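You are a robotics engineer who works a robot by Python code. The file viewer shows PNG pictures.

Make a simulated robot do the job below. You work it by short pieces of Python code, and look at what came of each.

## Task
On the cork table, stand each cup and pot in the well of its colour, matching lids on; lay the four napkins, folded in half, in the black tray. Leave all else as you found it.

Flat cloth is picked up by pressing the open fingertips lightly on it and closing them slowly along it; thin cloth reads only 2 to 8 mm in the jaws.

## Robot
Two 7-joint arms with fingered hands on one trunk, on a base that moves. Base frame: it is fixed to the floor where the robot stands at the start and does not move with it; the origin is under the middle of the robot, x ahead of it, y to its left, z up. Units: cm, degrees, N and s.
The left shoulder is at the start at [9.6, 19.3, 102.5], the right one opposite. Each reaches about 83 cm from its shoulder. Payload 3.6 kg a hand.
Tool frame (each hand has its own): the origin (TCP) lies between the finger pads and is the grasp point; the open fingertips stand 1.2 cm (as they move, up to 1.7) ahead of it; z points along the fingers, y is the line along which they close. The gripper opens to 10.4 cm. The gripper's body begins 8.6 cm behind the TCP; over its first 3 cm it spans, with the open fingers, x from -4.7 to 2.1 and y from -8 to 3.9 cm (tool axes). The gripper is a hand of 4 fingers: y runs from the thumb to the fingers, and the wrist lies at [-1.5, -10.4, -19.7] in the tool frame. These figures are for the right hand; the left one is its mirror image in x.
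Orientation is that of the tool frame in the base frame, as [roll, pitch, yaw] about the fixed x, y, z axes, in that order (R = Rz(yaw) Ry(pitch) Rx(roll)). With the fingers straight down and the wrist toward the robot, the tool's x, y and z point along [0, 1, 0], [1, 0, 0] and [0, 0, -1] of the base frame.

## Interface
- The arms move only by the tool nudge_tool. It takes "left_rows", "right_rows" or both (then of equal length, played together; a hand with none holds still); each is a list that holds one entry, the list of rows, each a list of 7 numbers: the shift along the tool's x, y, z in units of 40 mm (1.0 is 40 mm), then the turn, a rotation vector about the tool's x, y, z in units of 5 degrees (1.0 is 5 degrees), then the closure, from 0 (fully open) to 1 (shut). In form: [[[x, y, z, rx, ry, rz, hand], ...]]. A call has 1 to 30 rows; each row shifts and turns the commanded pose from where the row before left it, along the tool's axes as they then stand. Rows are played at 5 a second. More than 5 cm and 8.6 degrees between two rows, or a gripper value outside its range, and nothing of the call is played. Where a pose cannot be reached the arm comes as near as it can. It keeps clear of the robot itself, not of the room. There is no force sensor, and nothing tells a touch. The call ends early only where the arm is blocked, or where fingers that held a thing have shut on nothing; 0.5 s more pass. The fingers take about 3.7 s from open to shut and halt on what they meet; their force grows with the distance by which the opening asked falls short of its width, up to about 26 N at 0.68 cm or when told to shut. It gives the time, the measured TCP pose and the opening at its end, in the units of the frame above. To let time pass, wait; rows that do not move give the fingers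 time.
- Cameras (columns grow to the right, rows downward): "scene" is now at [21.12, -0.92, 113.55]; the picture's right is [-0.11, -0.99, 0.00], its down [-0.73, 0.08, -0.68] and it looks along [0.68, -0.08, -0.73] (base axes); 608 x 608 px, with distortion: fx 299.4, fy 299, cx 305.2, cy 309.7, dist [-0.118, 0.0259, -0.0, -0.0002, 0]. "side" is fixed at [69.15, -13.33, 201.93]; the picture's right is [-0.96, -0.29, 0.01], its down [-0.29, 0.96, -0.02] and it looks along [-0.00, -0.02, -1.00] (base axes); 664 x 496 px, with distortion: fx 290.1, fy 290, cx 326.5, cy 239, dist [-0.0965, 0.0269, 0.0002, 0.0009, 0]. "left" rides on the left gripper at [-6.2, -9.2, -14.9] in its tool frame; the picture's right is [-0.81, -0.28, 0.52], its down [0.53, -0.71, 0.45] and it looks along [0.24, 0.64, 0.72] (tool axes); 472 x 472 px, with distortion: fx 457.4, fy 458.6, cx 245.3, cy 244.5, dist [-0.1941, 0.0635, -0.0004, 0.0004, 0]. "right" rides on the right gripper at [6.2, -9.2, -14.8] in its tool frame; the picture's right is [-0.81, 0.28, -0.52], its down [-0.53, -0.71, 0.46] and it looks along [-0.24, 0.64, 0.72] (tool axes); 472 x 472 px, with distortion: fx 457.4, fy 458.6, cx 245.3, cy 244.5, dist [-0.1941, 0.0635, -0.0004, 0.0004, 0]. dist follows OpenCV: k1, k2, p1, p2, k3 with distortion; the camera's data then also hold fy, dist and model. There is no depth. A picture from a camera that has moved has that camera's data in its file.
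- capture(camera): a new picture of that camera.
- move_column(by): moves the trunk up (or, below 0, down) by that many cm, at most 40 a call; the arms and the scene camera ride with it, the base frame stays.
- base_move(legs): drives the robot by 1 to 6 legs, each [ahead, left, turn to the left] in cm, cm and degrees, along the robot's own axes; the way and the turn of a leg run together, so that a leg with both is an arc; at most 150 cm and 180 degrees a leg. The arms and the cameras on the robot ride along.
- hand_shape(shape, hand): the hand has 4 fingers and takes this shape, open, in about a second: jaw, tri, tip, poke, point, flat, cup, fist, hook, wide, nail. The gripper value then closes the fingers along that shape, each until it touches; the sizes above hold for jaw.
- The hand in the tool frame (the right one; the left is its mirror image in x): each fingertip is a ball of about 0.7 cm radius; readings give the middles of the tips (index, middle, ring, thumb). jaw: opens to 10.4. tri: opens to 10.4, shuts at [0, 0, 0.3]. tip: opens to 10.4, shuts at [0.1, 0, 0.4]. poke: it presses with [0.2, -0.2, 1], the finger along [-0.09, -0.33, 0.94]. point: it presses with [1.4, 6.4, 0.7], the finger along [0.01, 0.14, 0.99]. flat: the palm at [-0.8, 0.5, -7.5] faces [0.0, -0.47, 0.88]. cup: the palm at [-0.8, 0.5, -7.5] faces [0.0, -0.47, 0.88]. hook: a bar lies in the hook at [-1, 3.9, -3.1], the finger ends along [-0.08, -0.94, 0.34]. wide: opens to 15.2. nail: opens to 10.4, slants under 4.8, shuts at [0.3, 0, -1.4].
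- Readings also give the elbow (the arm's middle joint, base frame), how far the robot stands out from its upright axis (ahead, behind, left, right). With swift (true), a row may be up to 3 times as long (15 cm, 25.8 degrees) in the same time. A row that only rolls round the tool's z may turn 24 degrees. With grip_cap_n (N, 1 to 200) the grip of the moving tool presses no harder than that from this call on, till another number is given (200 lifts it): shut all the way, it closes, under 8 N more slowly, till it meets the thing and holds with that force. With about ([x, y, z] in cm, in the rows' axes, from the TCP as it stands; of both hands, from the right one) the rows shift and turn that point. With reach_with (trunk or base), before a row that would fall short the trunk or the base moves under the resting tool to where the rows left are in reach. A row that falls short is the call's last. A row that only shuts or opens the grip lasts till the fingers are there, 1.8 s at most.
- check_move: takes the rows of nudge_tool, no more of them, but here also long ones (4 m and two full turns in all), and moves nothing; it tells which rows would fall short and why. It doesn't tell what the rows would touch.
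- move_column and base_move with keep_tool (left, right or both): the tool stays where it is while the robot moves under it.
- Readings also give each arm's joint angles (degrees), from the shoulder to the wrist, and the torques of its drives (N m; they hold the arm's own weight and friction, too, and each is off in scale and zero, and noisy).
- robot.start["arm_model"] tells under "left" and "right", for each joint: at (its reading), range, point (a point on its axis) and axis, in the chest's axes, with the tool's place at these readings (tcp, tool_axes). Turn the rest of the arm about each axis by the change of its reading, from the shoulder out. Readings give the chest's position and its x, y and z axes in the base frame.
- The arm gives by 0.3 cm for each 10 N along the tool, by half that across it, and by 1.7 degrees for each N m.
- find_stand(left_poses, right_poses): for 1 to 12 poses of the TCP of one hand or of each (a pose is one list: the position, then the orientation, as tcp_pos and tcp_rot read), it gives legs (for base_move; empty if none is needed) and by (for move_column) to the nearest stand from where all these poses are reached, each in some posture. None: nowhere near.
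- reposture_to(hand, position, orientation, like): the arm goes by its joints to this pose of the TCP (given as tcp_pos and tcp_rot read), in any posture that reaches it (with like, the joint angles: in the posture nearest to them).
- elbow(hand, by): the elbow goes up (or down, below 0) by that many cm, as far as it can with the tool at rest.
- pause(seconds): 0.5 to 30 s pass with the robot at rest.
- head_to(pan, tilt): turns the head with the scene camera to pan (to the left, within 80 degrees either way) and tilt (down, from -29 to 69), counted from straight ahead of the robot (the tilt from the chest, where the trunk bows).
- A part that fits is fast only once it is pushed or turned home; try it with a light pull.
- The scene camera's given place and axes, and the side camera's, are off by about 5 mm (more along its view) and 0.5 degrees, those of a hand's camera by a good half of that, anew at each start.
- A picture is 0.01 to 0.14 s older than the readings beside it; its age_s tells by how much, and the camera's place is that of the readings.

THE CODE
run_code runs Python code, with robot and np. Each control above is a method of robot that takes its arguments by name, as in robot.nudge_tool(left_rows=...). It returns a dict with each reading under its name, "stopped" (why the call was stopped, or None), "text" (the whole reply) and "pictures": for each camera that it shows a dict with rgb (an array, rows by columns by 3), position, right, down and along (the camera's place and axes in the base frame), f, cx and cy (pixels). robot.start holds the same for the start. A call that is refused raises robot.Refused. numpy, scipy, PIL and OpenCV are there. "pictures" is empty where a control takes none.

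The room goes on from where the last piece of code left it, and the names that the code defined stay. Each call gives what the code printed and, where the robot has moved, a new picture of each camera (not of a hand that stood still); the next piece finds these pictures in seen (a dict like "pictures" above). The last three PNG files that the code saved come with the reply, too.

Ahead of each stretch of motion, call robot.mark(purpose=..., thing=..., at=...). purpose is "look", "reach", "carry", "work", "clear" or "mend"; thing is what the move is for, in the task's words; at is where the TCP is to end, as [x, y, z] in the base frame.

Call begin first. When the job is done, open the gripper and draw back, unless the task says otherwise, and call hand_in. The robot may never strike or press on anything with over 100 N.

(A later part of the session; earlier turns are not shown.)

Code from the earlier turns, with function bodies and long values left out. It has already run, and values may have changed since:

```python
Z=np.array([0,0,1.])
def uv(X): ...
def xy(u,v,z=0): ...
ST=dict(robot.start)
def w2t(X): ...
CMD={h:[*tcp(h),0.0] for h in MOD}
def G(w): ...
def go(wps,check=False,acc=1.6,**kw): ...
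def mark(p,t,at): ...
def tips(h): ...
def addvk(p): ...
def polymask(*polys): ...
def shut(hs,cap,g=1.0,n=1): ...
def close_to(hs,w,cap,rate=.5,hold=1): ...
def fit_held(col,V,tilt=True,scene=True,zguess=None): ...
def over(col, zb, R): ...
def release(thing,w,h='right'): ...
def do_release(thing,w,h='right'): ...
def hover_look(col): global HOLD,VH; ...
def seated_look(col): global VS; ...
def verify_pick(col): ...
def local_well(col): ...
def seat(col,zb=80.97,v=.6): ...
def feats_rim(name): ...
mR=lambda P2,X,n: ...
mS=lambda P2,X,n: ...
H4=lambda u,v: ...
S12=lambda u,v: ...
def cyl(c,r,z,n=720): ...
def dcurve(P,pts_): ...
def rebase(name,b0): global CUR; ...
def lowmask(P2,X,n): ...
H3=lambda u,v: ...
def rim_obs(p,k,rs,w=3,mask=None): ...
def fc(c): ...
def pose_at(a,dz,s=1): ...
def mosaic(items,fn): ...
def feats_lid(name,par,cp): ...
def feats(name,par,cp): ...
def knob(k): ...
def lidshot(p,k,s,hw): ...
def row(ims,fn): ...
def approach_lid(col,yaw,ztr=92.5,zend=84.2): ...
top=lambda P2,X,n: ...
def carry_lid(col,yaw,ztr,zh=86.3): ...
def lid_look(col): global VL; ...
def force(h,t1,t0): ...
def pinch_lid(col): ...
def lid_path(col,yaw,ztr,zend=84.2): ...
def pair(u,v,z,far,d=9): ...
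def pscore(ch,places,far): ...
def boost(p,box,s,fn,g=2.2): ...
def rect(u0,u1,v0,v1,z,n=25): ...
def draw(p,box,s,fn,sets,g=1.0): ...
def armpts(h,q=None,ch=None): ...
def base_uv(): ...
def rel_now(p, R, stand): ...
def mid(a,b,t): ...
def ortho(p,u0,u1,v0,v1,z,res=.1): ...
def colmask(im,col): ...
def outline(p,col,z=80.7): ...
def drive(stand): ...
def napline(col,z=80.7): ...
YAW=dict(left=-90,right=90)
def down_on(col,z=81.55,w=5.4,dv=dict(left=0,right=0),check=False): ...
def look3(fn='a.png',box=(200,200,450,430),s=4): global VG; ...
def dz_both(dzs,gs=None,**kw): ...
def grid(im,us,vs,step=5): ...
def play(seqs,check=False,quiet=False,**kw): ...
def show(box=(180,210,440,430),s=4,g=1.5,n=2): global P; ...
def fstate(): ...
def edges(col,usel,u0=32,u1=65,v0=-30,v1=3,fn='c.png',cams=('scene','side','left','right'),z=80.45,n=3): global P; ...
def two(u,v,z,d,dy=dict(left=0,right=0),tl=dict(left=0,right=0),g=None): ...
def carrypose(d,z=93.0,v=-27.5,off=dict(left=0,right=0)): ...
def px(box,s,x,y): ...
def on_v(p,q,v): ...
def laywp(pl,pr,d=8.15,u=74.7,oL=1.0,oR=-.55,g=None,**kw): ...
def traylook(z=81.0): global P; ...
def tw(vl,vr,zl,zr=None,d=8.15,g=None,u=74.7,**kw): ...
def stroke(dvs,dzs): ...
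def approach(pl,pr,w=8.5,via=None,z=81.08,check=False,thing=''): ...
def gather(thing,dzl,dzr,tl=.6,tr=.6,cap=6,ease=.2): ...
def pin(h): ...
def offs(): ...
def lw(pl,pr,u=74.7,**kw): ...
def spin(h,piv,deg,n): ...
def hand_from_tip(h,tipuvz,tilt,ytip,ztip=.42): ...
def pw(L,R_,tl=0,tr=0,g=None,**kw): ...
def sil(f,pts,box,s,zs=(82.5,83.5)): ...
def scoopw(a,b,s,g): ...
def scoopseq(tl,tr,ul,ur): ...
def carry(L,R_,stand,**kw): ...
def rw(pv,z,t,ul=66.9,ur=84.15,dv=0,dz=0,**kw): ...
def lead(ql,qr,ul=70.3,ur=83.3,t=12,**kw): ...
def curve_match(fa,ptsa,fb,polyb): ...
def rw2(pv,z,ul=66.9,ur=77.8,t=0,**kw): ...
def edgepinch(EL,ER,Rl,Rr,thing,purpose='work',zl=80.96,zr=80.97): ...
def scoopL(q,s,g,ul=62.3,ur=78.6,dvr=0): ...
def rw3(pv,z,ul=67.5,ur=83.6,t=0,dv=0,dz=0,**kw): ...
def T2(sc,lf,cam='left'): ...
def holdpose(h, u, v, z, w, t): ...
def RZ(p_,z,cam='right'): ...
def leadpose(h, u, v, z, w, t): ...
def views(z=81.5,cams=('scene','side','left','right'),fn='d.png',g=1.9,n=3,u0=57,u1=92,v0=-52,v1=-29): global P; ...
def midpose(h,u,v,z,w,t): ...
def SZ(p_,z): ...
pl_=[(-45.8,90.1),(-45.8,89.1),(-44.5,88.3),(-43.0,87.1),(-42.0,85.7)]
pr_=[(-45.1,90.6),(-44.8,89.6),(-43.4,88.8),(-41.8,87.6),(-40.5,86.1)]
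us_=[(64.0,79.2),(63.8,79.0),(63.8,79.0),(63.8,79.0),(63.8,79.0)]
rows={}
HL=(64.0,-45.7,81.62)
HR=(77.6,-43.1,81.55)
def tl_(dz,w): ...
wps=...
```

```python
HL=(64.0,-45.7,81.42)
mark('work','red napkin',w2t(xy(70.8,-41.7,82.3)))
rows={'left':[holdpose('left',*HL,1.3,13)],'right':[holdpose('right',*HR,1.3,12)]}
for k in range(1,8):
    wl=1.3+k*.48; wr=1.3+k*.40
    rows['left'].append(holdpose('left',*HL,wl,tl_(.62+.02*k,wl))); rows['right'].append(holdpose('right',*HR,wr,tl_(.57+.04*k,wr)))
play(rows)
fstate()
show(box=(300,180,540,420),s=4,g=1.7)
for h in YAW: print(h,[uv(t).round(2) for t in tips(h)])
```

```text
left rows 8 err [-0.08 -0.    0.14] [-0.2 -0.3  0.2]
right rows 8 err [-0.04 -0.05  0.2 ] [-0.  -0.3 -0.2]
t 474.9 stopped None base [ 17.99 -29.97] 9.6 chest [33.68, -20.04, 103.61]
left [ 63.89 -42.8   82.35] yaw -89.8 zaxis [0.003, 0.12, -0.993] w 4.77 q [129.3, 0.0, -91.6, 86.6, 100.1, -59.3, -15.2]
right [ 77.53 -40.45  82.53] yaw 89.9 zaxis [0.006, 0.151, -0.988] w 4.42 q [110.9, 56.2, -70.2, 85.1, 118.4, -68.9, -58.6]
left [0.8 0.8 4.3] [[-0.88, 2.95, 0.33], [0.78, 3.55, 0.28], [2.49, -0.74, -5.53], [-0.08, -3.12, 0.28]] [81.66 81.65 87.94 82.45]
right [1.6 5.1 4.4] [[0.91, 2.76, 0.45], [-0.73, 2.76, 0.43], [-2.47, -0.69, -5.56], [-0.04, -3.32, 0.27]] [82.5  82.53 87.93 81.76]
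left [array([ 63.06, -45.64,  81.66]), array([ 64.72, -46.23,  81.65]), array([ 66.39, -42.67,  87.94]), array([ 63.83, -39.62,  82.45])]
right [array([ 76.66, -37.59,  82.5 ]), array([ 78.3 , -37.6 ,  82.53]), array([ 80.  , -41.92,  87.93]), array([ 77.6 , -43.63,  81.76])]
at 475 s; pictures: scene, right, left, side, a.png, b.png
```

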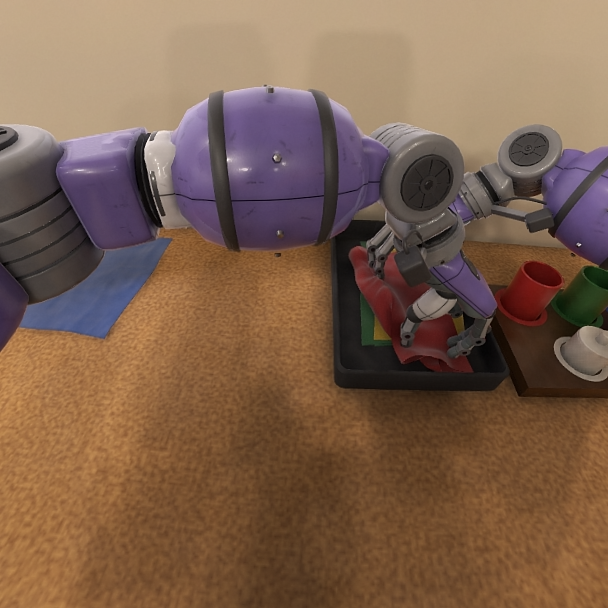

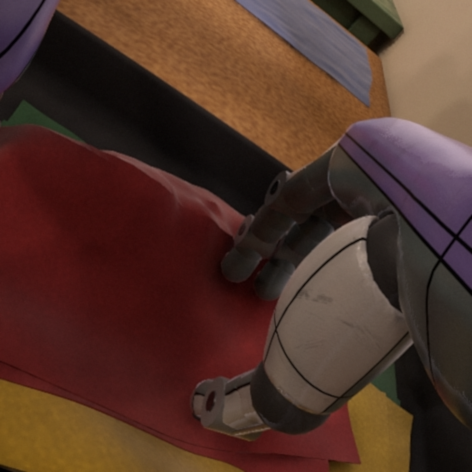

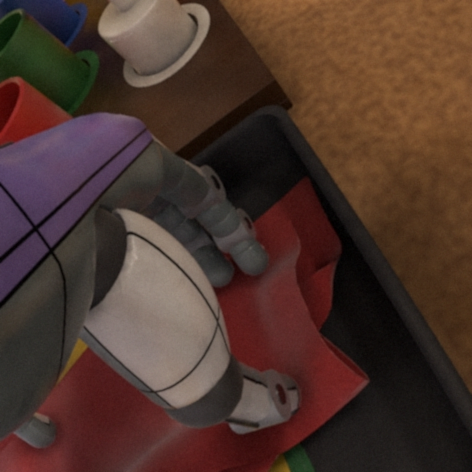

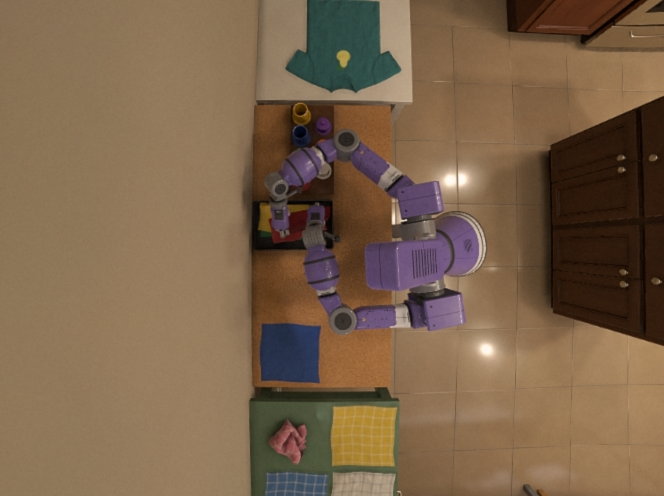

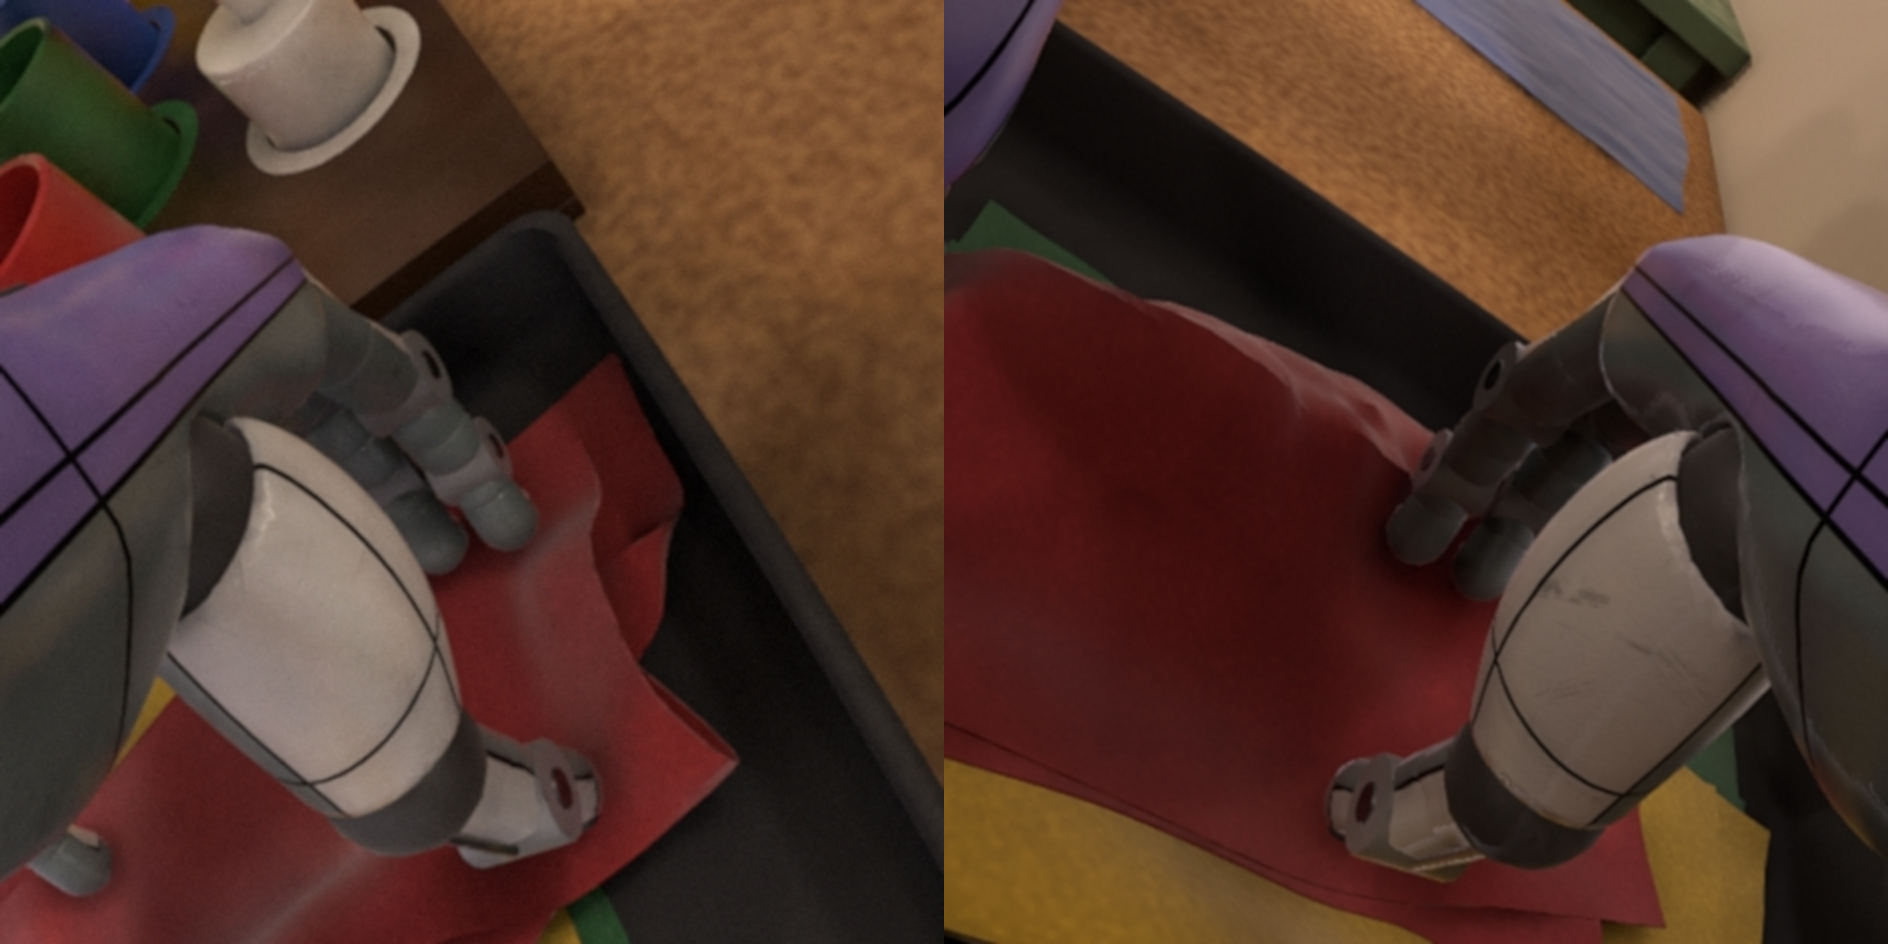

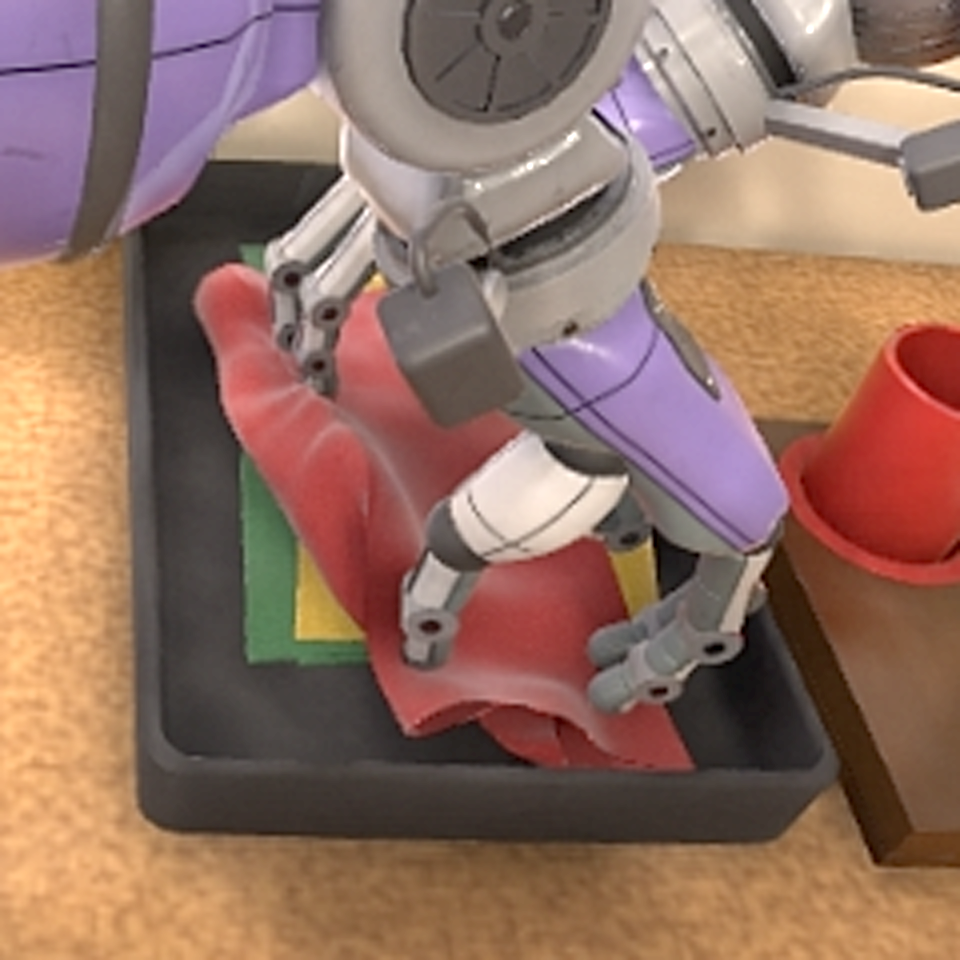

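```python
mark('work','red napkin',w2t(xy(70.8,-40.2,82.4)))
rows={'left':[],'right':[]}
for k in range(1,8):
    wl=4.66+k*.45; wr=4.1+k*.42
    rows['left'].append(holdpose('left',*HL,wl,tl_(.76-.02*k,wl))); rows['right'].append(holdpose('right',*HR,wr,tl_(.85+.0*k,wr)))
play(rows)
fstate()
show(box=(300,180,540,420),s=4,g=1.7)
for h in YAW: print(h,[uv(t).round(2) for t in tips(h)])
```

```text
left rows 7 err [-0.06 -0.01  0.16] [-0.2 -0.2 -0.1]
right rows 7 err [-0.08 -0.11  0.08] [-0.4  0.1  0. ]
t 476.8 stopped None base [ 18.   -29.97] 9.6 chest [33.7, -20.05, 103.64]
left [ 63.9  -41.19  82.31] yaw -90.1 zaxis [0.002, 0.063, -0.998] w 8.13 q [127.4, 4.9, -90.5, 90.6, 99.8, -57.3, -16.8]
right [ 77.48 -39.01  82.41] yaw 90.0 zaxis [-0.004, 0.094, -0.996] w 7.42 q [114.0, 53.7, -73.7, 85.5, 115.9, -68.9, -54.9]
left [1.2 1.3 3.7] [[-0.87, 4.66, 0.39], [0.88, 5.05, 0.43], [2.49, -0.74, -5.53], [0.08, -4.75, 0.24]] [81.63 81.57 87.88 82.37]
right [0.9 4.1 2.3] [[0.94, 4.2, 0.37], [-0.84, 4.19, 0.41], [-2.57, -0.69, -5.63], [-0.03, -4.9, 0.31]] [82.44 82.39 87.94 81.64]
left [array([ 63.06, -45.77,  81.63]), array([ 64.81, -46.15,  81.57]), array([ 66.41, -40.75,  87.88]), array([ 64.02, -36.38,  82.37])]
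right [array([ 76.57, -34.73,  82.44]), array([ 78.35, -34.73,  82.39]), array([ 80.1 , -40.16,  87.94]), array([ 77.55, -43.79,  81.64])]
at 478 s; pictures: scene, right, left, side, a.png, b.png
```

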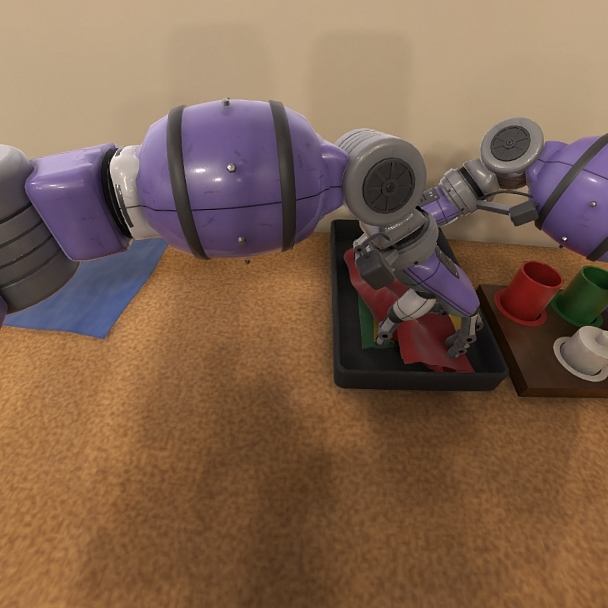

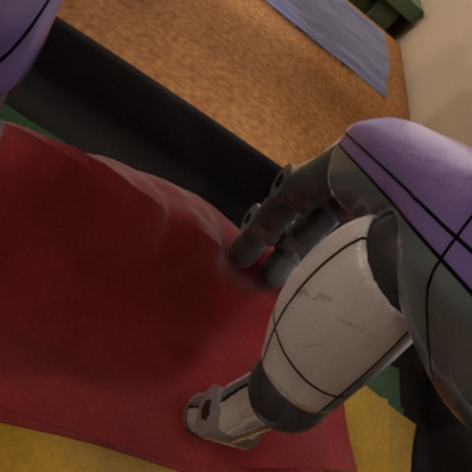

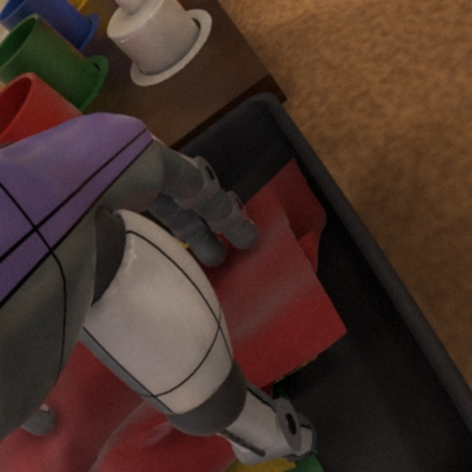

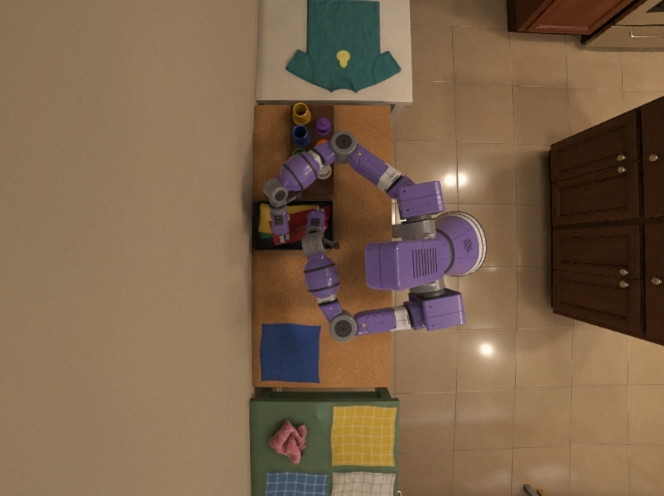

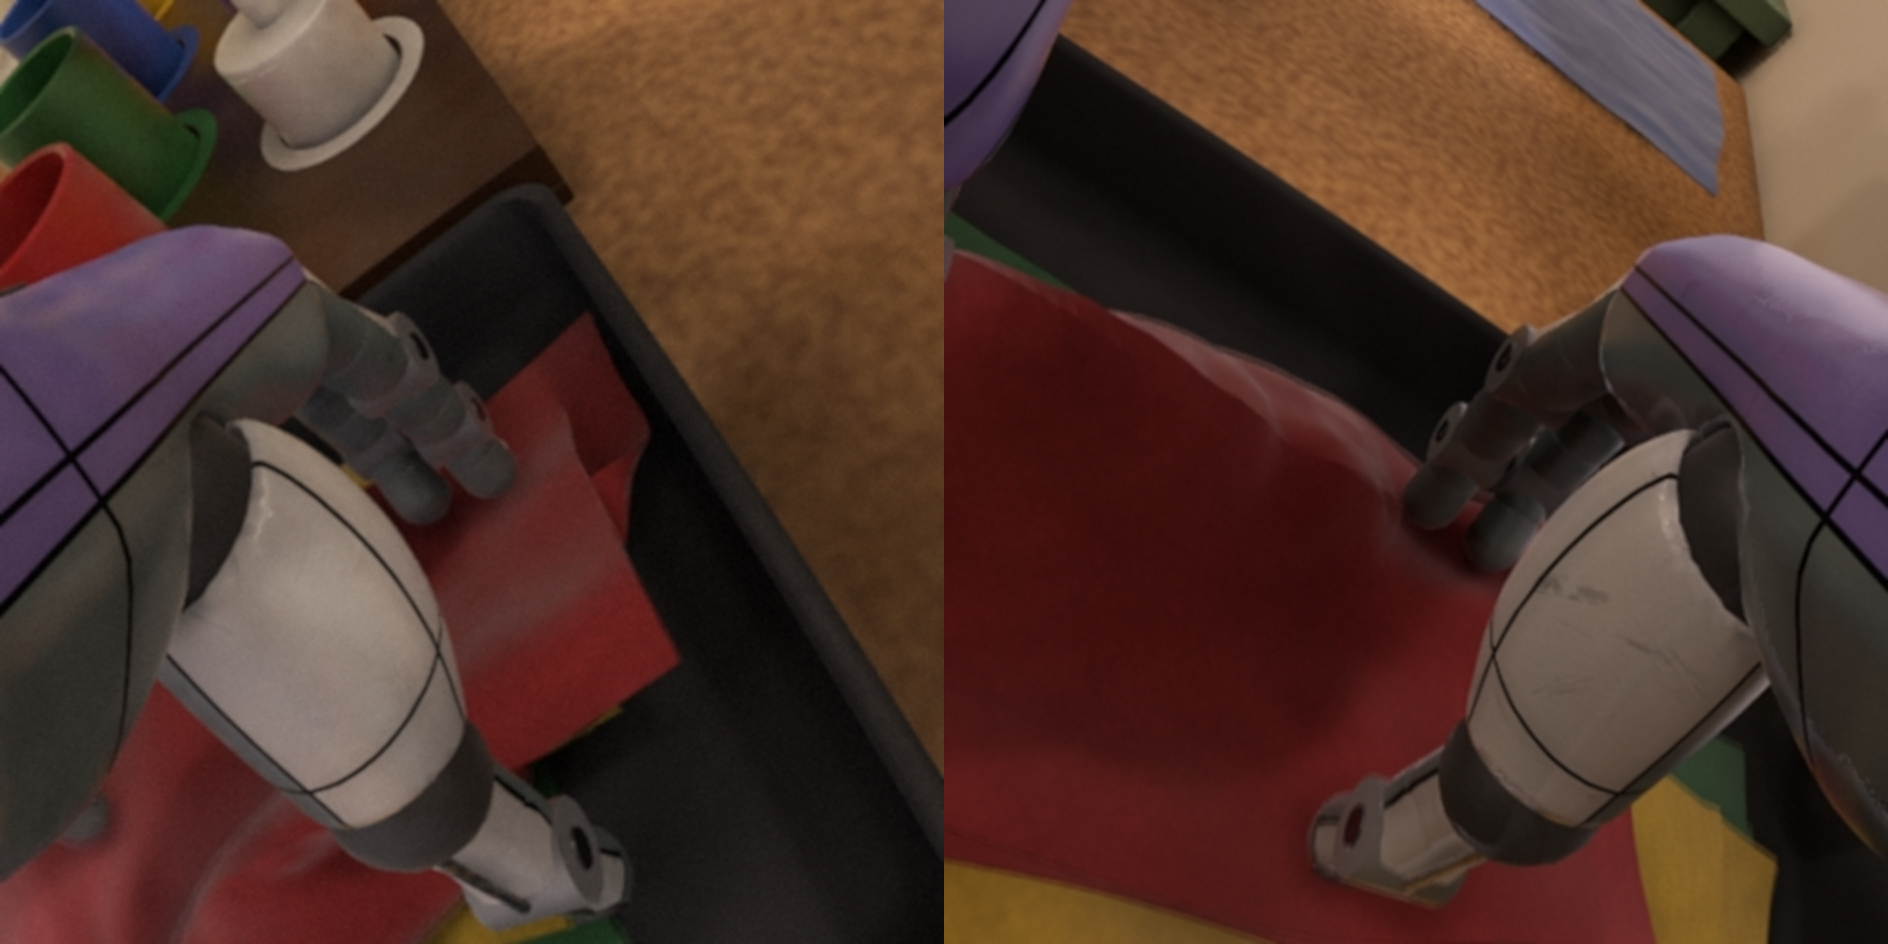

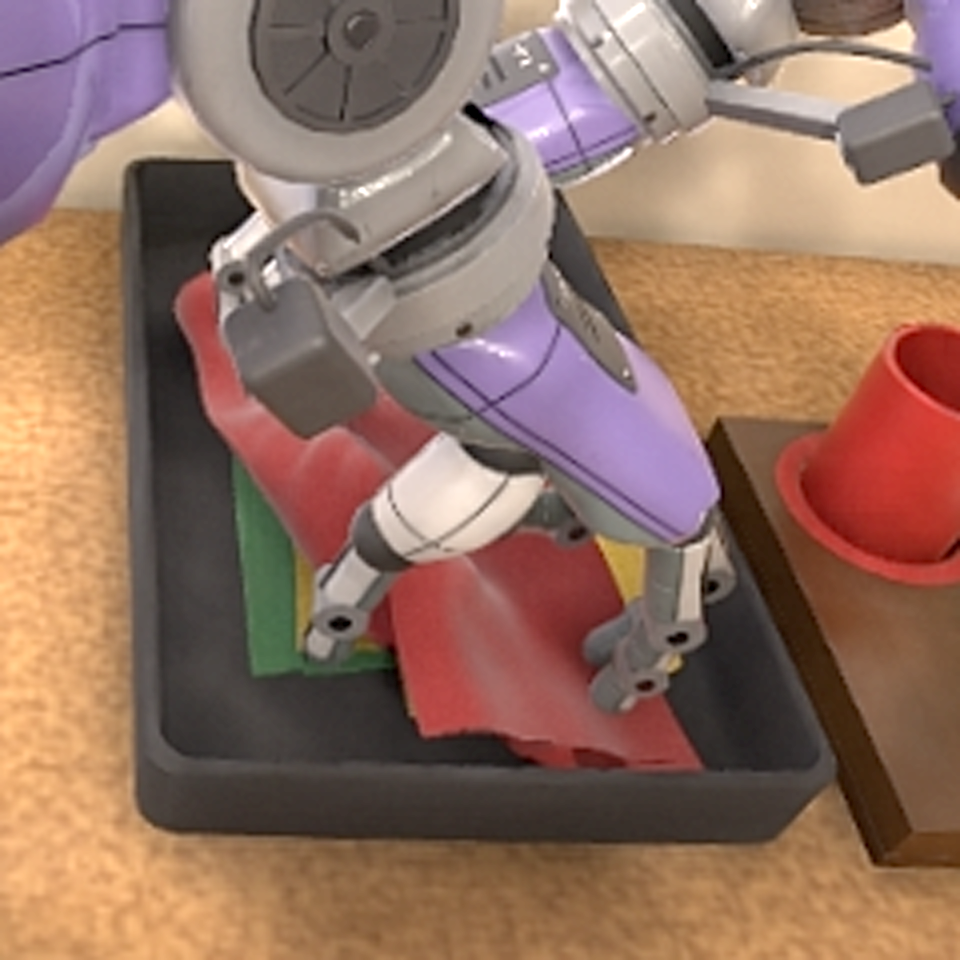

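```python
mark('clear','red napkin',w2t(xy(71.5,-38,91)))
wps=[dict(left=(CMD['left'][0]+1.5*Z,None,None),right=(CMD['right'][0]+1.5*Z,None,None),v=1.2,b=.7),
     dict(left=midpose('left',65.5,-38.5,90.5,7.0,0),right=midpose('right',78.5,-37,90.5,7.0,0),v=2.5)]
go(wps)
show(box=(300,180,540,420),s=4,g=1.7)
views(z=82.0)
```

```text
left rows 6 err [-0.06 -0.05  0.  ] [ 0.  -0.1 -0.1]
right rows 6 err [ 0.02 -0.12 -0.03] [ 0.  -0.1  0. ]
at 479 s; pictures: scene, right, left, side, a.png, b.png, d.png
```

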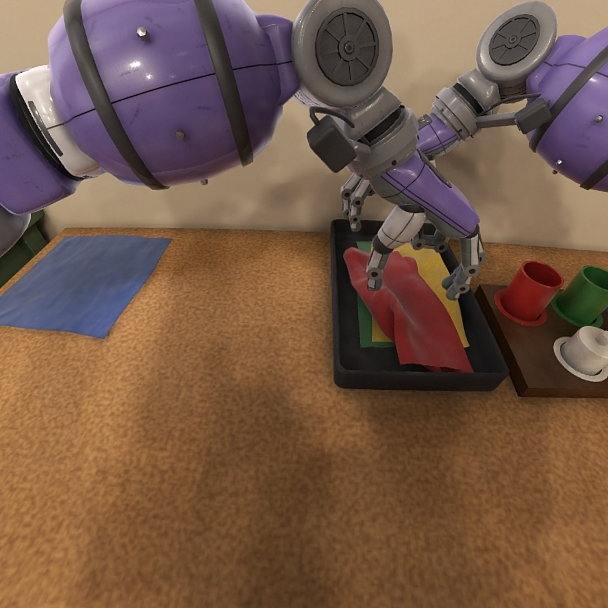

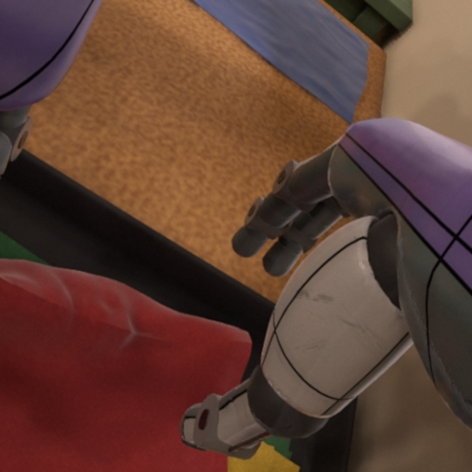

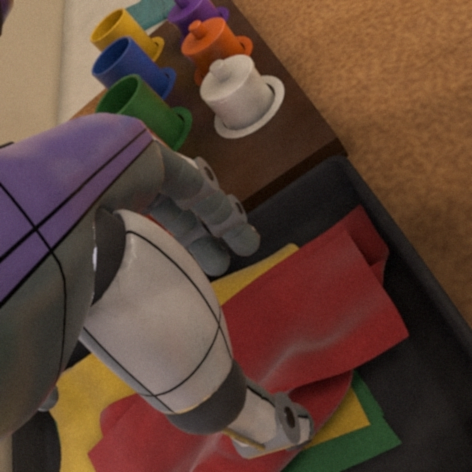

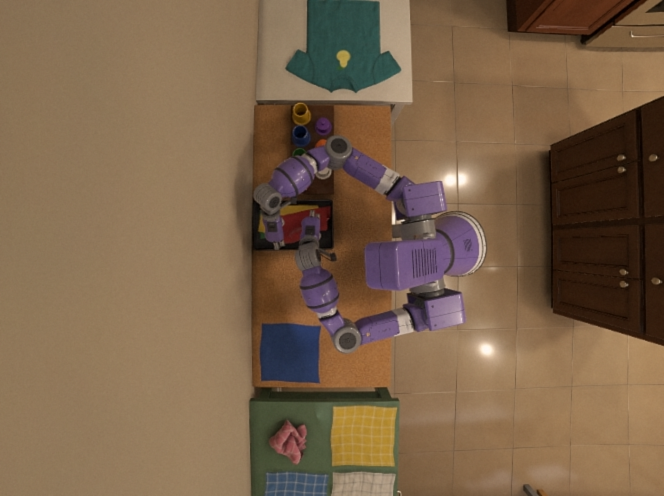

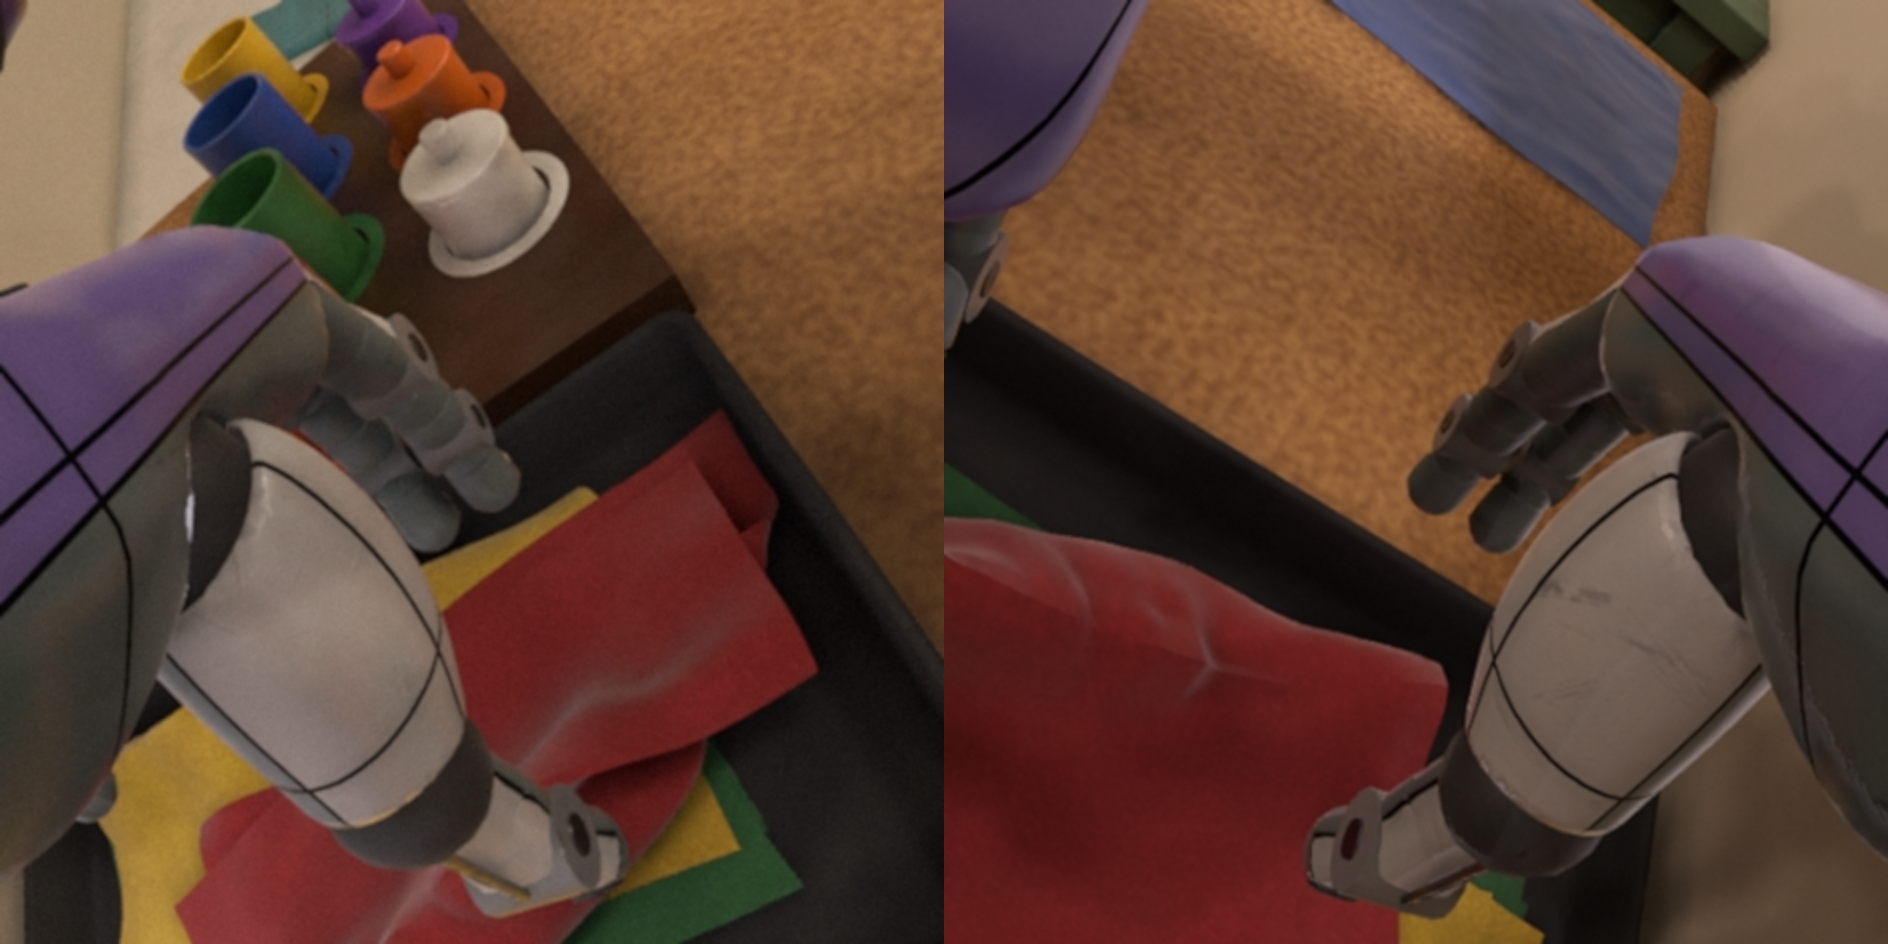

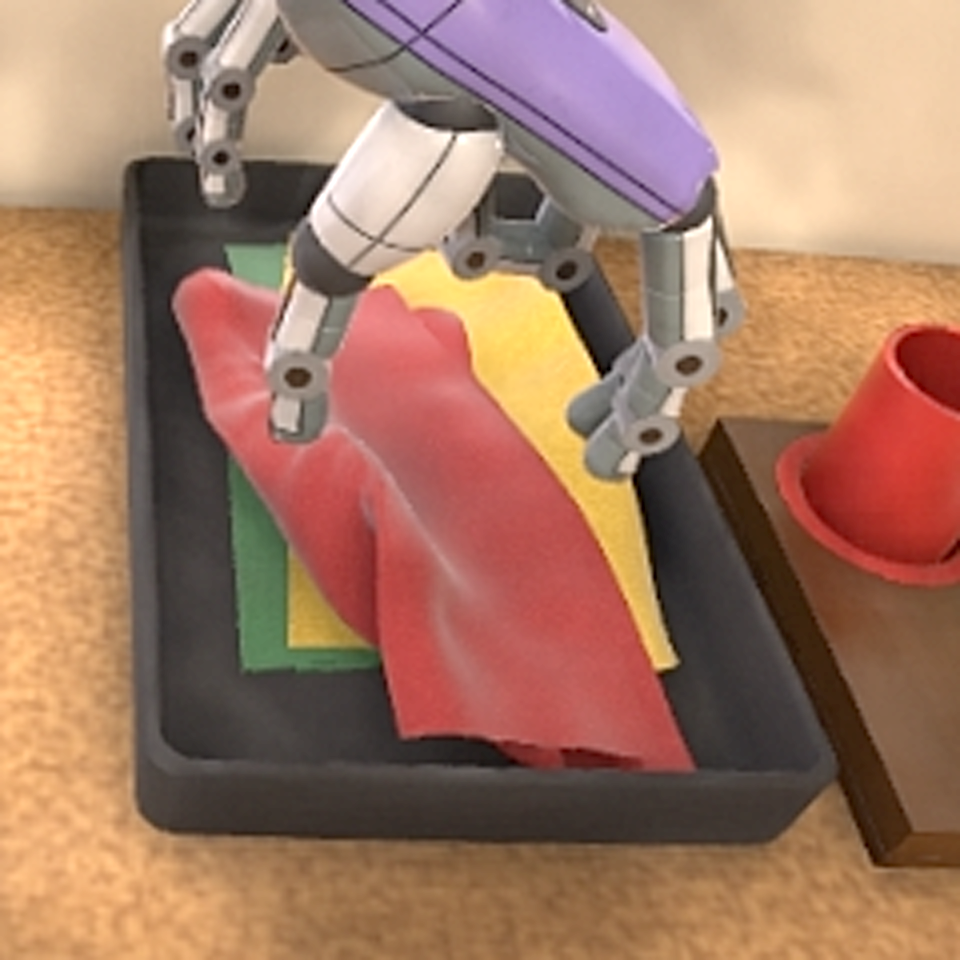

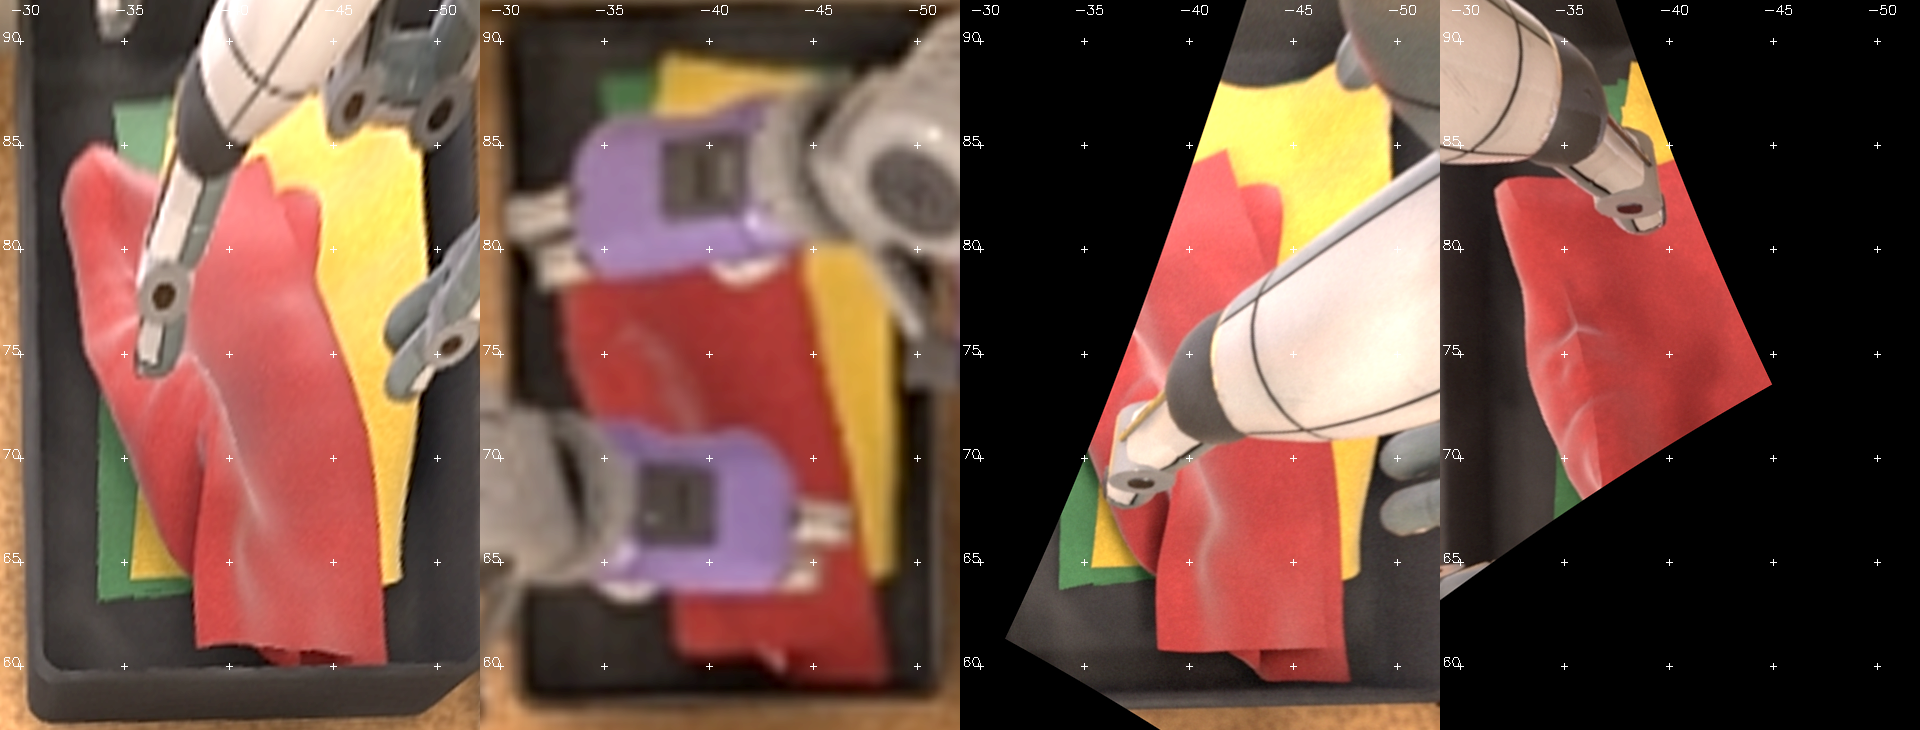

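```python
HL=(67.3,-45.5,81.42); w0=6.35
mark('mend','red napkin',w2t(xy(67.3,-41.6,82)))
wps=[dict(left=holdpose('left',HL[0],HL[1]+.3,85.5,w0,0),right=midpose('right',81,-37,91.5,7.0,0),v=2.0,b=1),
     dict(left=holdpose('left',HL[0],HL[1]+.1,HL[2]+.9,w0,0),v=1.3),
     dict(left=holdpose('left',*HL,w0,0),v=.35)]
print(go(wps,check=True)['text'][:40])
t0={h:np.array(ST[h+'_joint torques']) for h in YAW}
go(wps)
fstate()
show(box=(300,180,540,420),s=4,g=1.7)
print([uv(t).round(2) for t in tips('left')])
```

```text
9 rows; every row is in reach
left fingertips at the last pose, as now bent (base frame): [[77.0, -24.4, 81.4], [78.6, -23.9, 81.4], [78.7, -18.7, 87.3], [75.2, -16.0, 81.5]]
right fingertips at the last pose, as now bent (base frame): [[86.2, -8.0, 91.5], [87.9, -7.5, 91.5], [90.9, -11.7, 97.4], [89.6, -15.9, 91.6]]
every row is in reach
left fingertips at
left rows 9 err [-0.02 -0.03  0.2 ] [-0.1 -0.1 -0.1]
right rows 9 err [ 0.01 -0.09 -0.02] [ 0.  -0.1  0. ]
t 481.4 stopped None base [ 17.99 -29.97] 9.6 chest [33.69, -20.05, 103.67]
left [ 67.25 -41.71  82.04] yaw -90.1 zaxis [0.002, -0.002, -1.0] w 6.37 q [124.7, 3.7, -88.9, 82.4, 103.1, -56.4, -25.7]
right [ 80.98 -37.15  91.86] yaw 90.0 zaxis [0.002, 0.0, -1.0] w 7.01 q [127.6, 42.6, -73.7, 71.6, 113.7, -82.4, -49.7]
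left [-0.2  3.   4.3] [[-0.88, 3.8, 0.37], [0.91, 3.86, 0.38], [2.49, -0.74, -5.53], [-0.05, -4.04, 0.32]] [81.68 81.67 87.57 81.71]
right [ 0.6  0.7 -0.4] [[0.94, 4.2, 0.37], [-0.95, 4.18, 0.37], [-2.51, -0.72, -5.53], [0.01, -4.32, 0.25]] [91.49 91.49 97.39 91.61]
[array([ 66.4 , -45.45,  81.68]), array([ 68.19, -45.51,  81.67]), array([ 69.76, -40.91,  87.57]), array([ 67.23, -37.61,  81.71])]
at 481 s; pictures: scene, right, left, side, a.png, b.png
```

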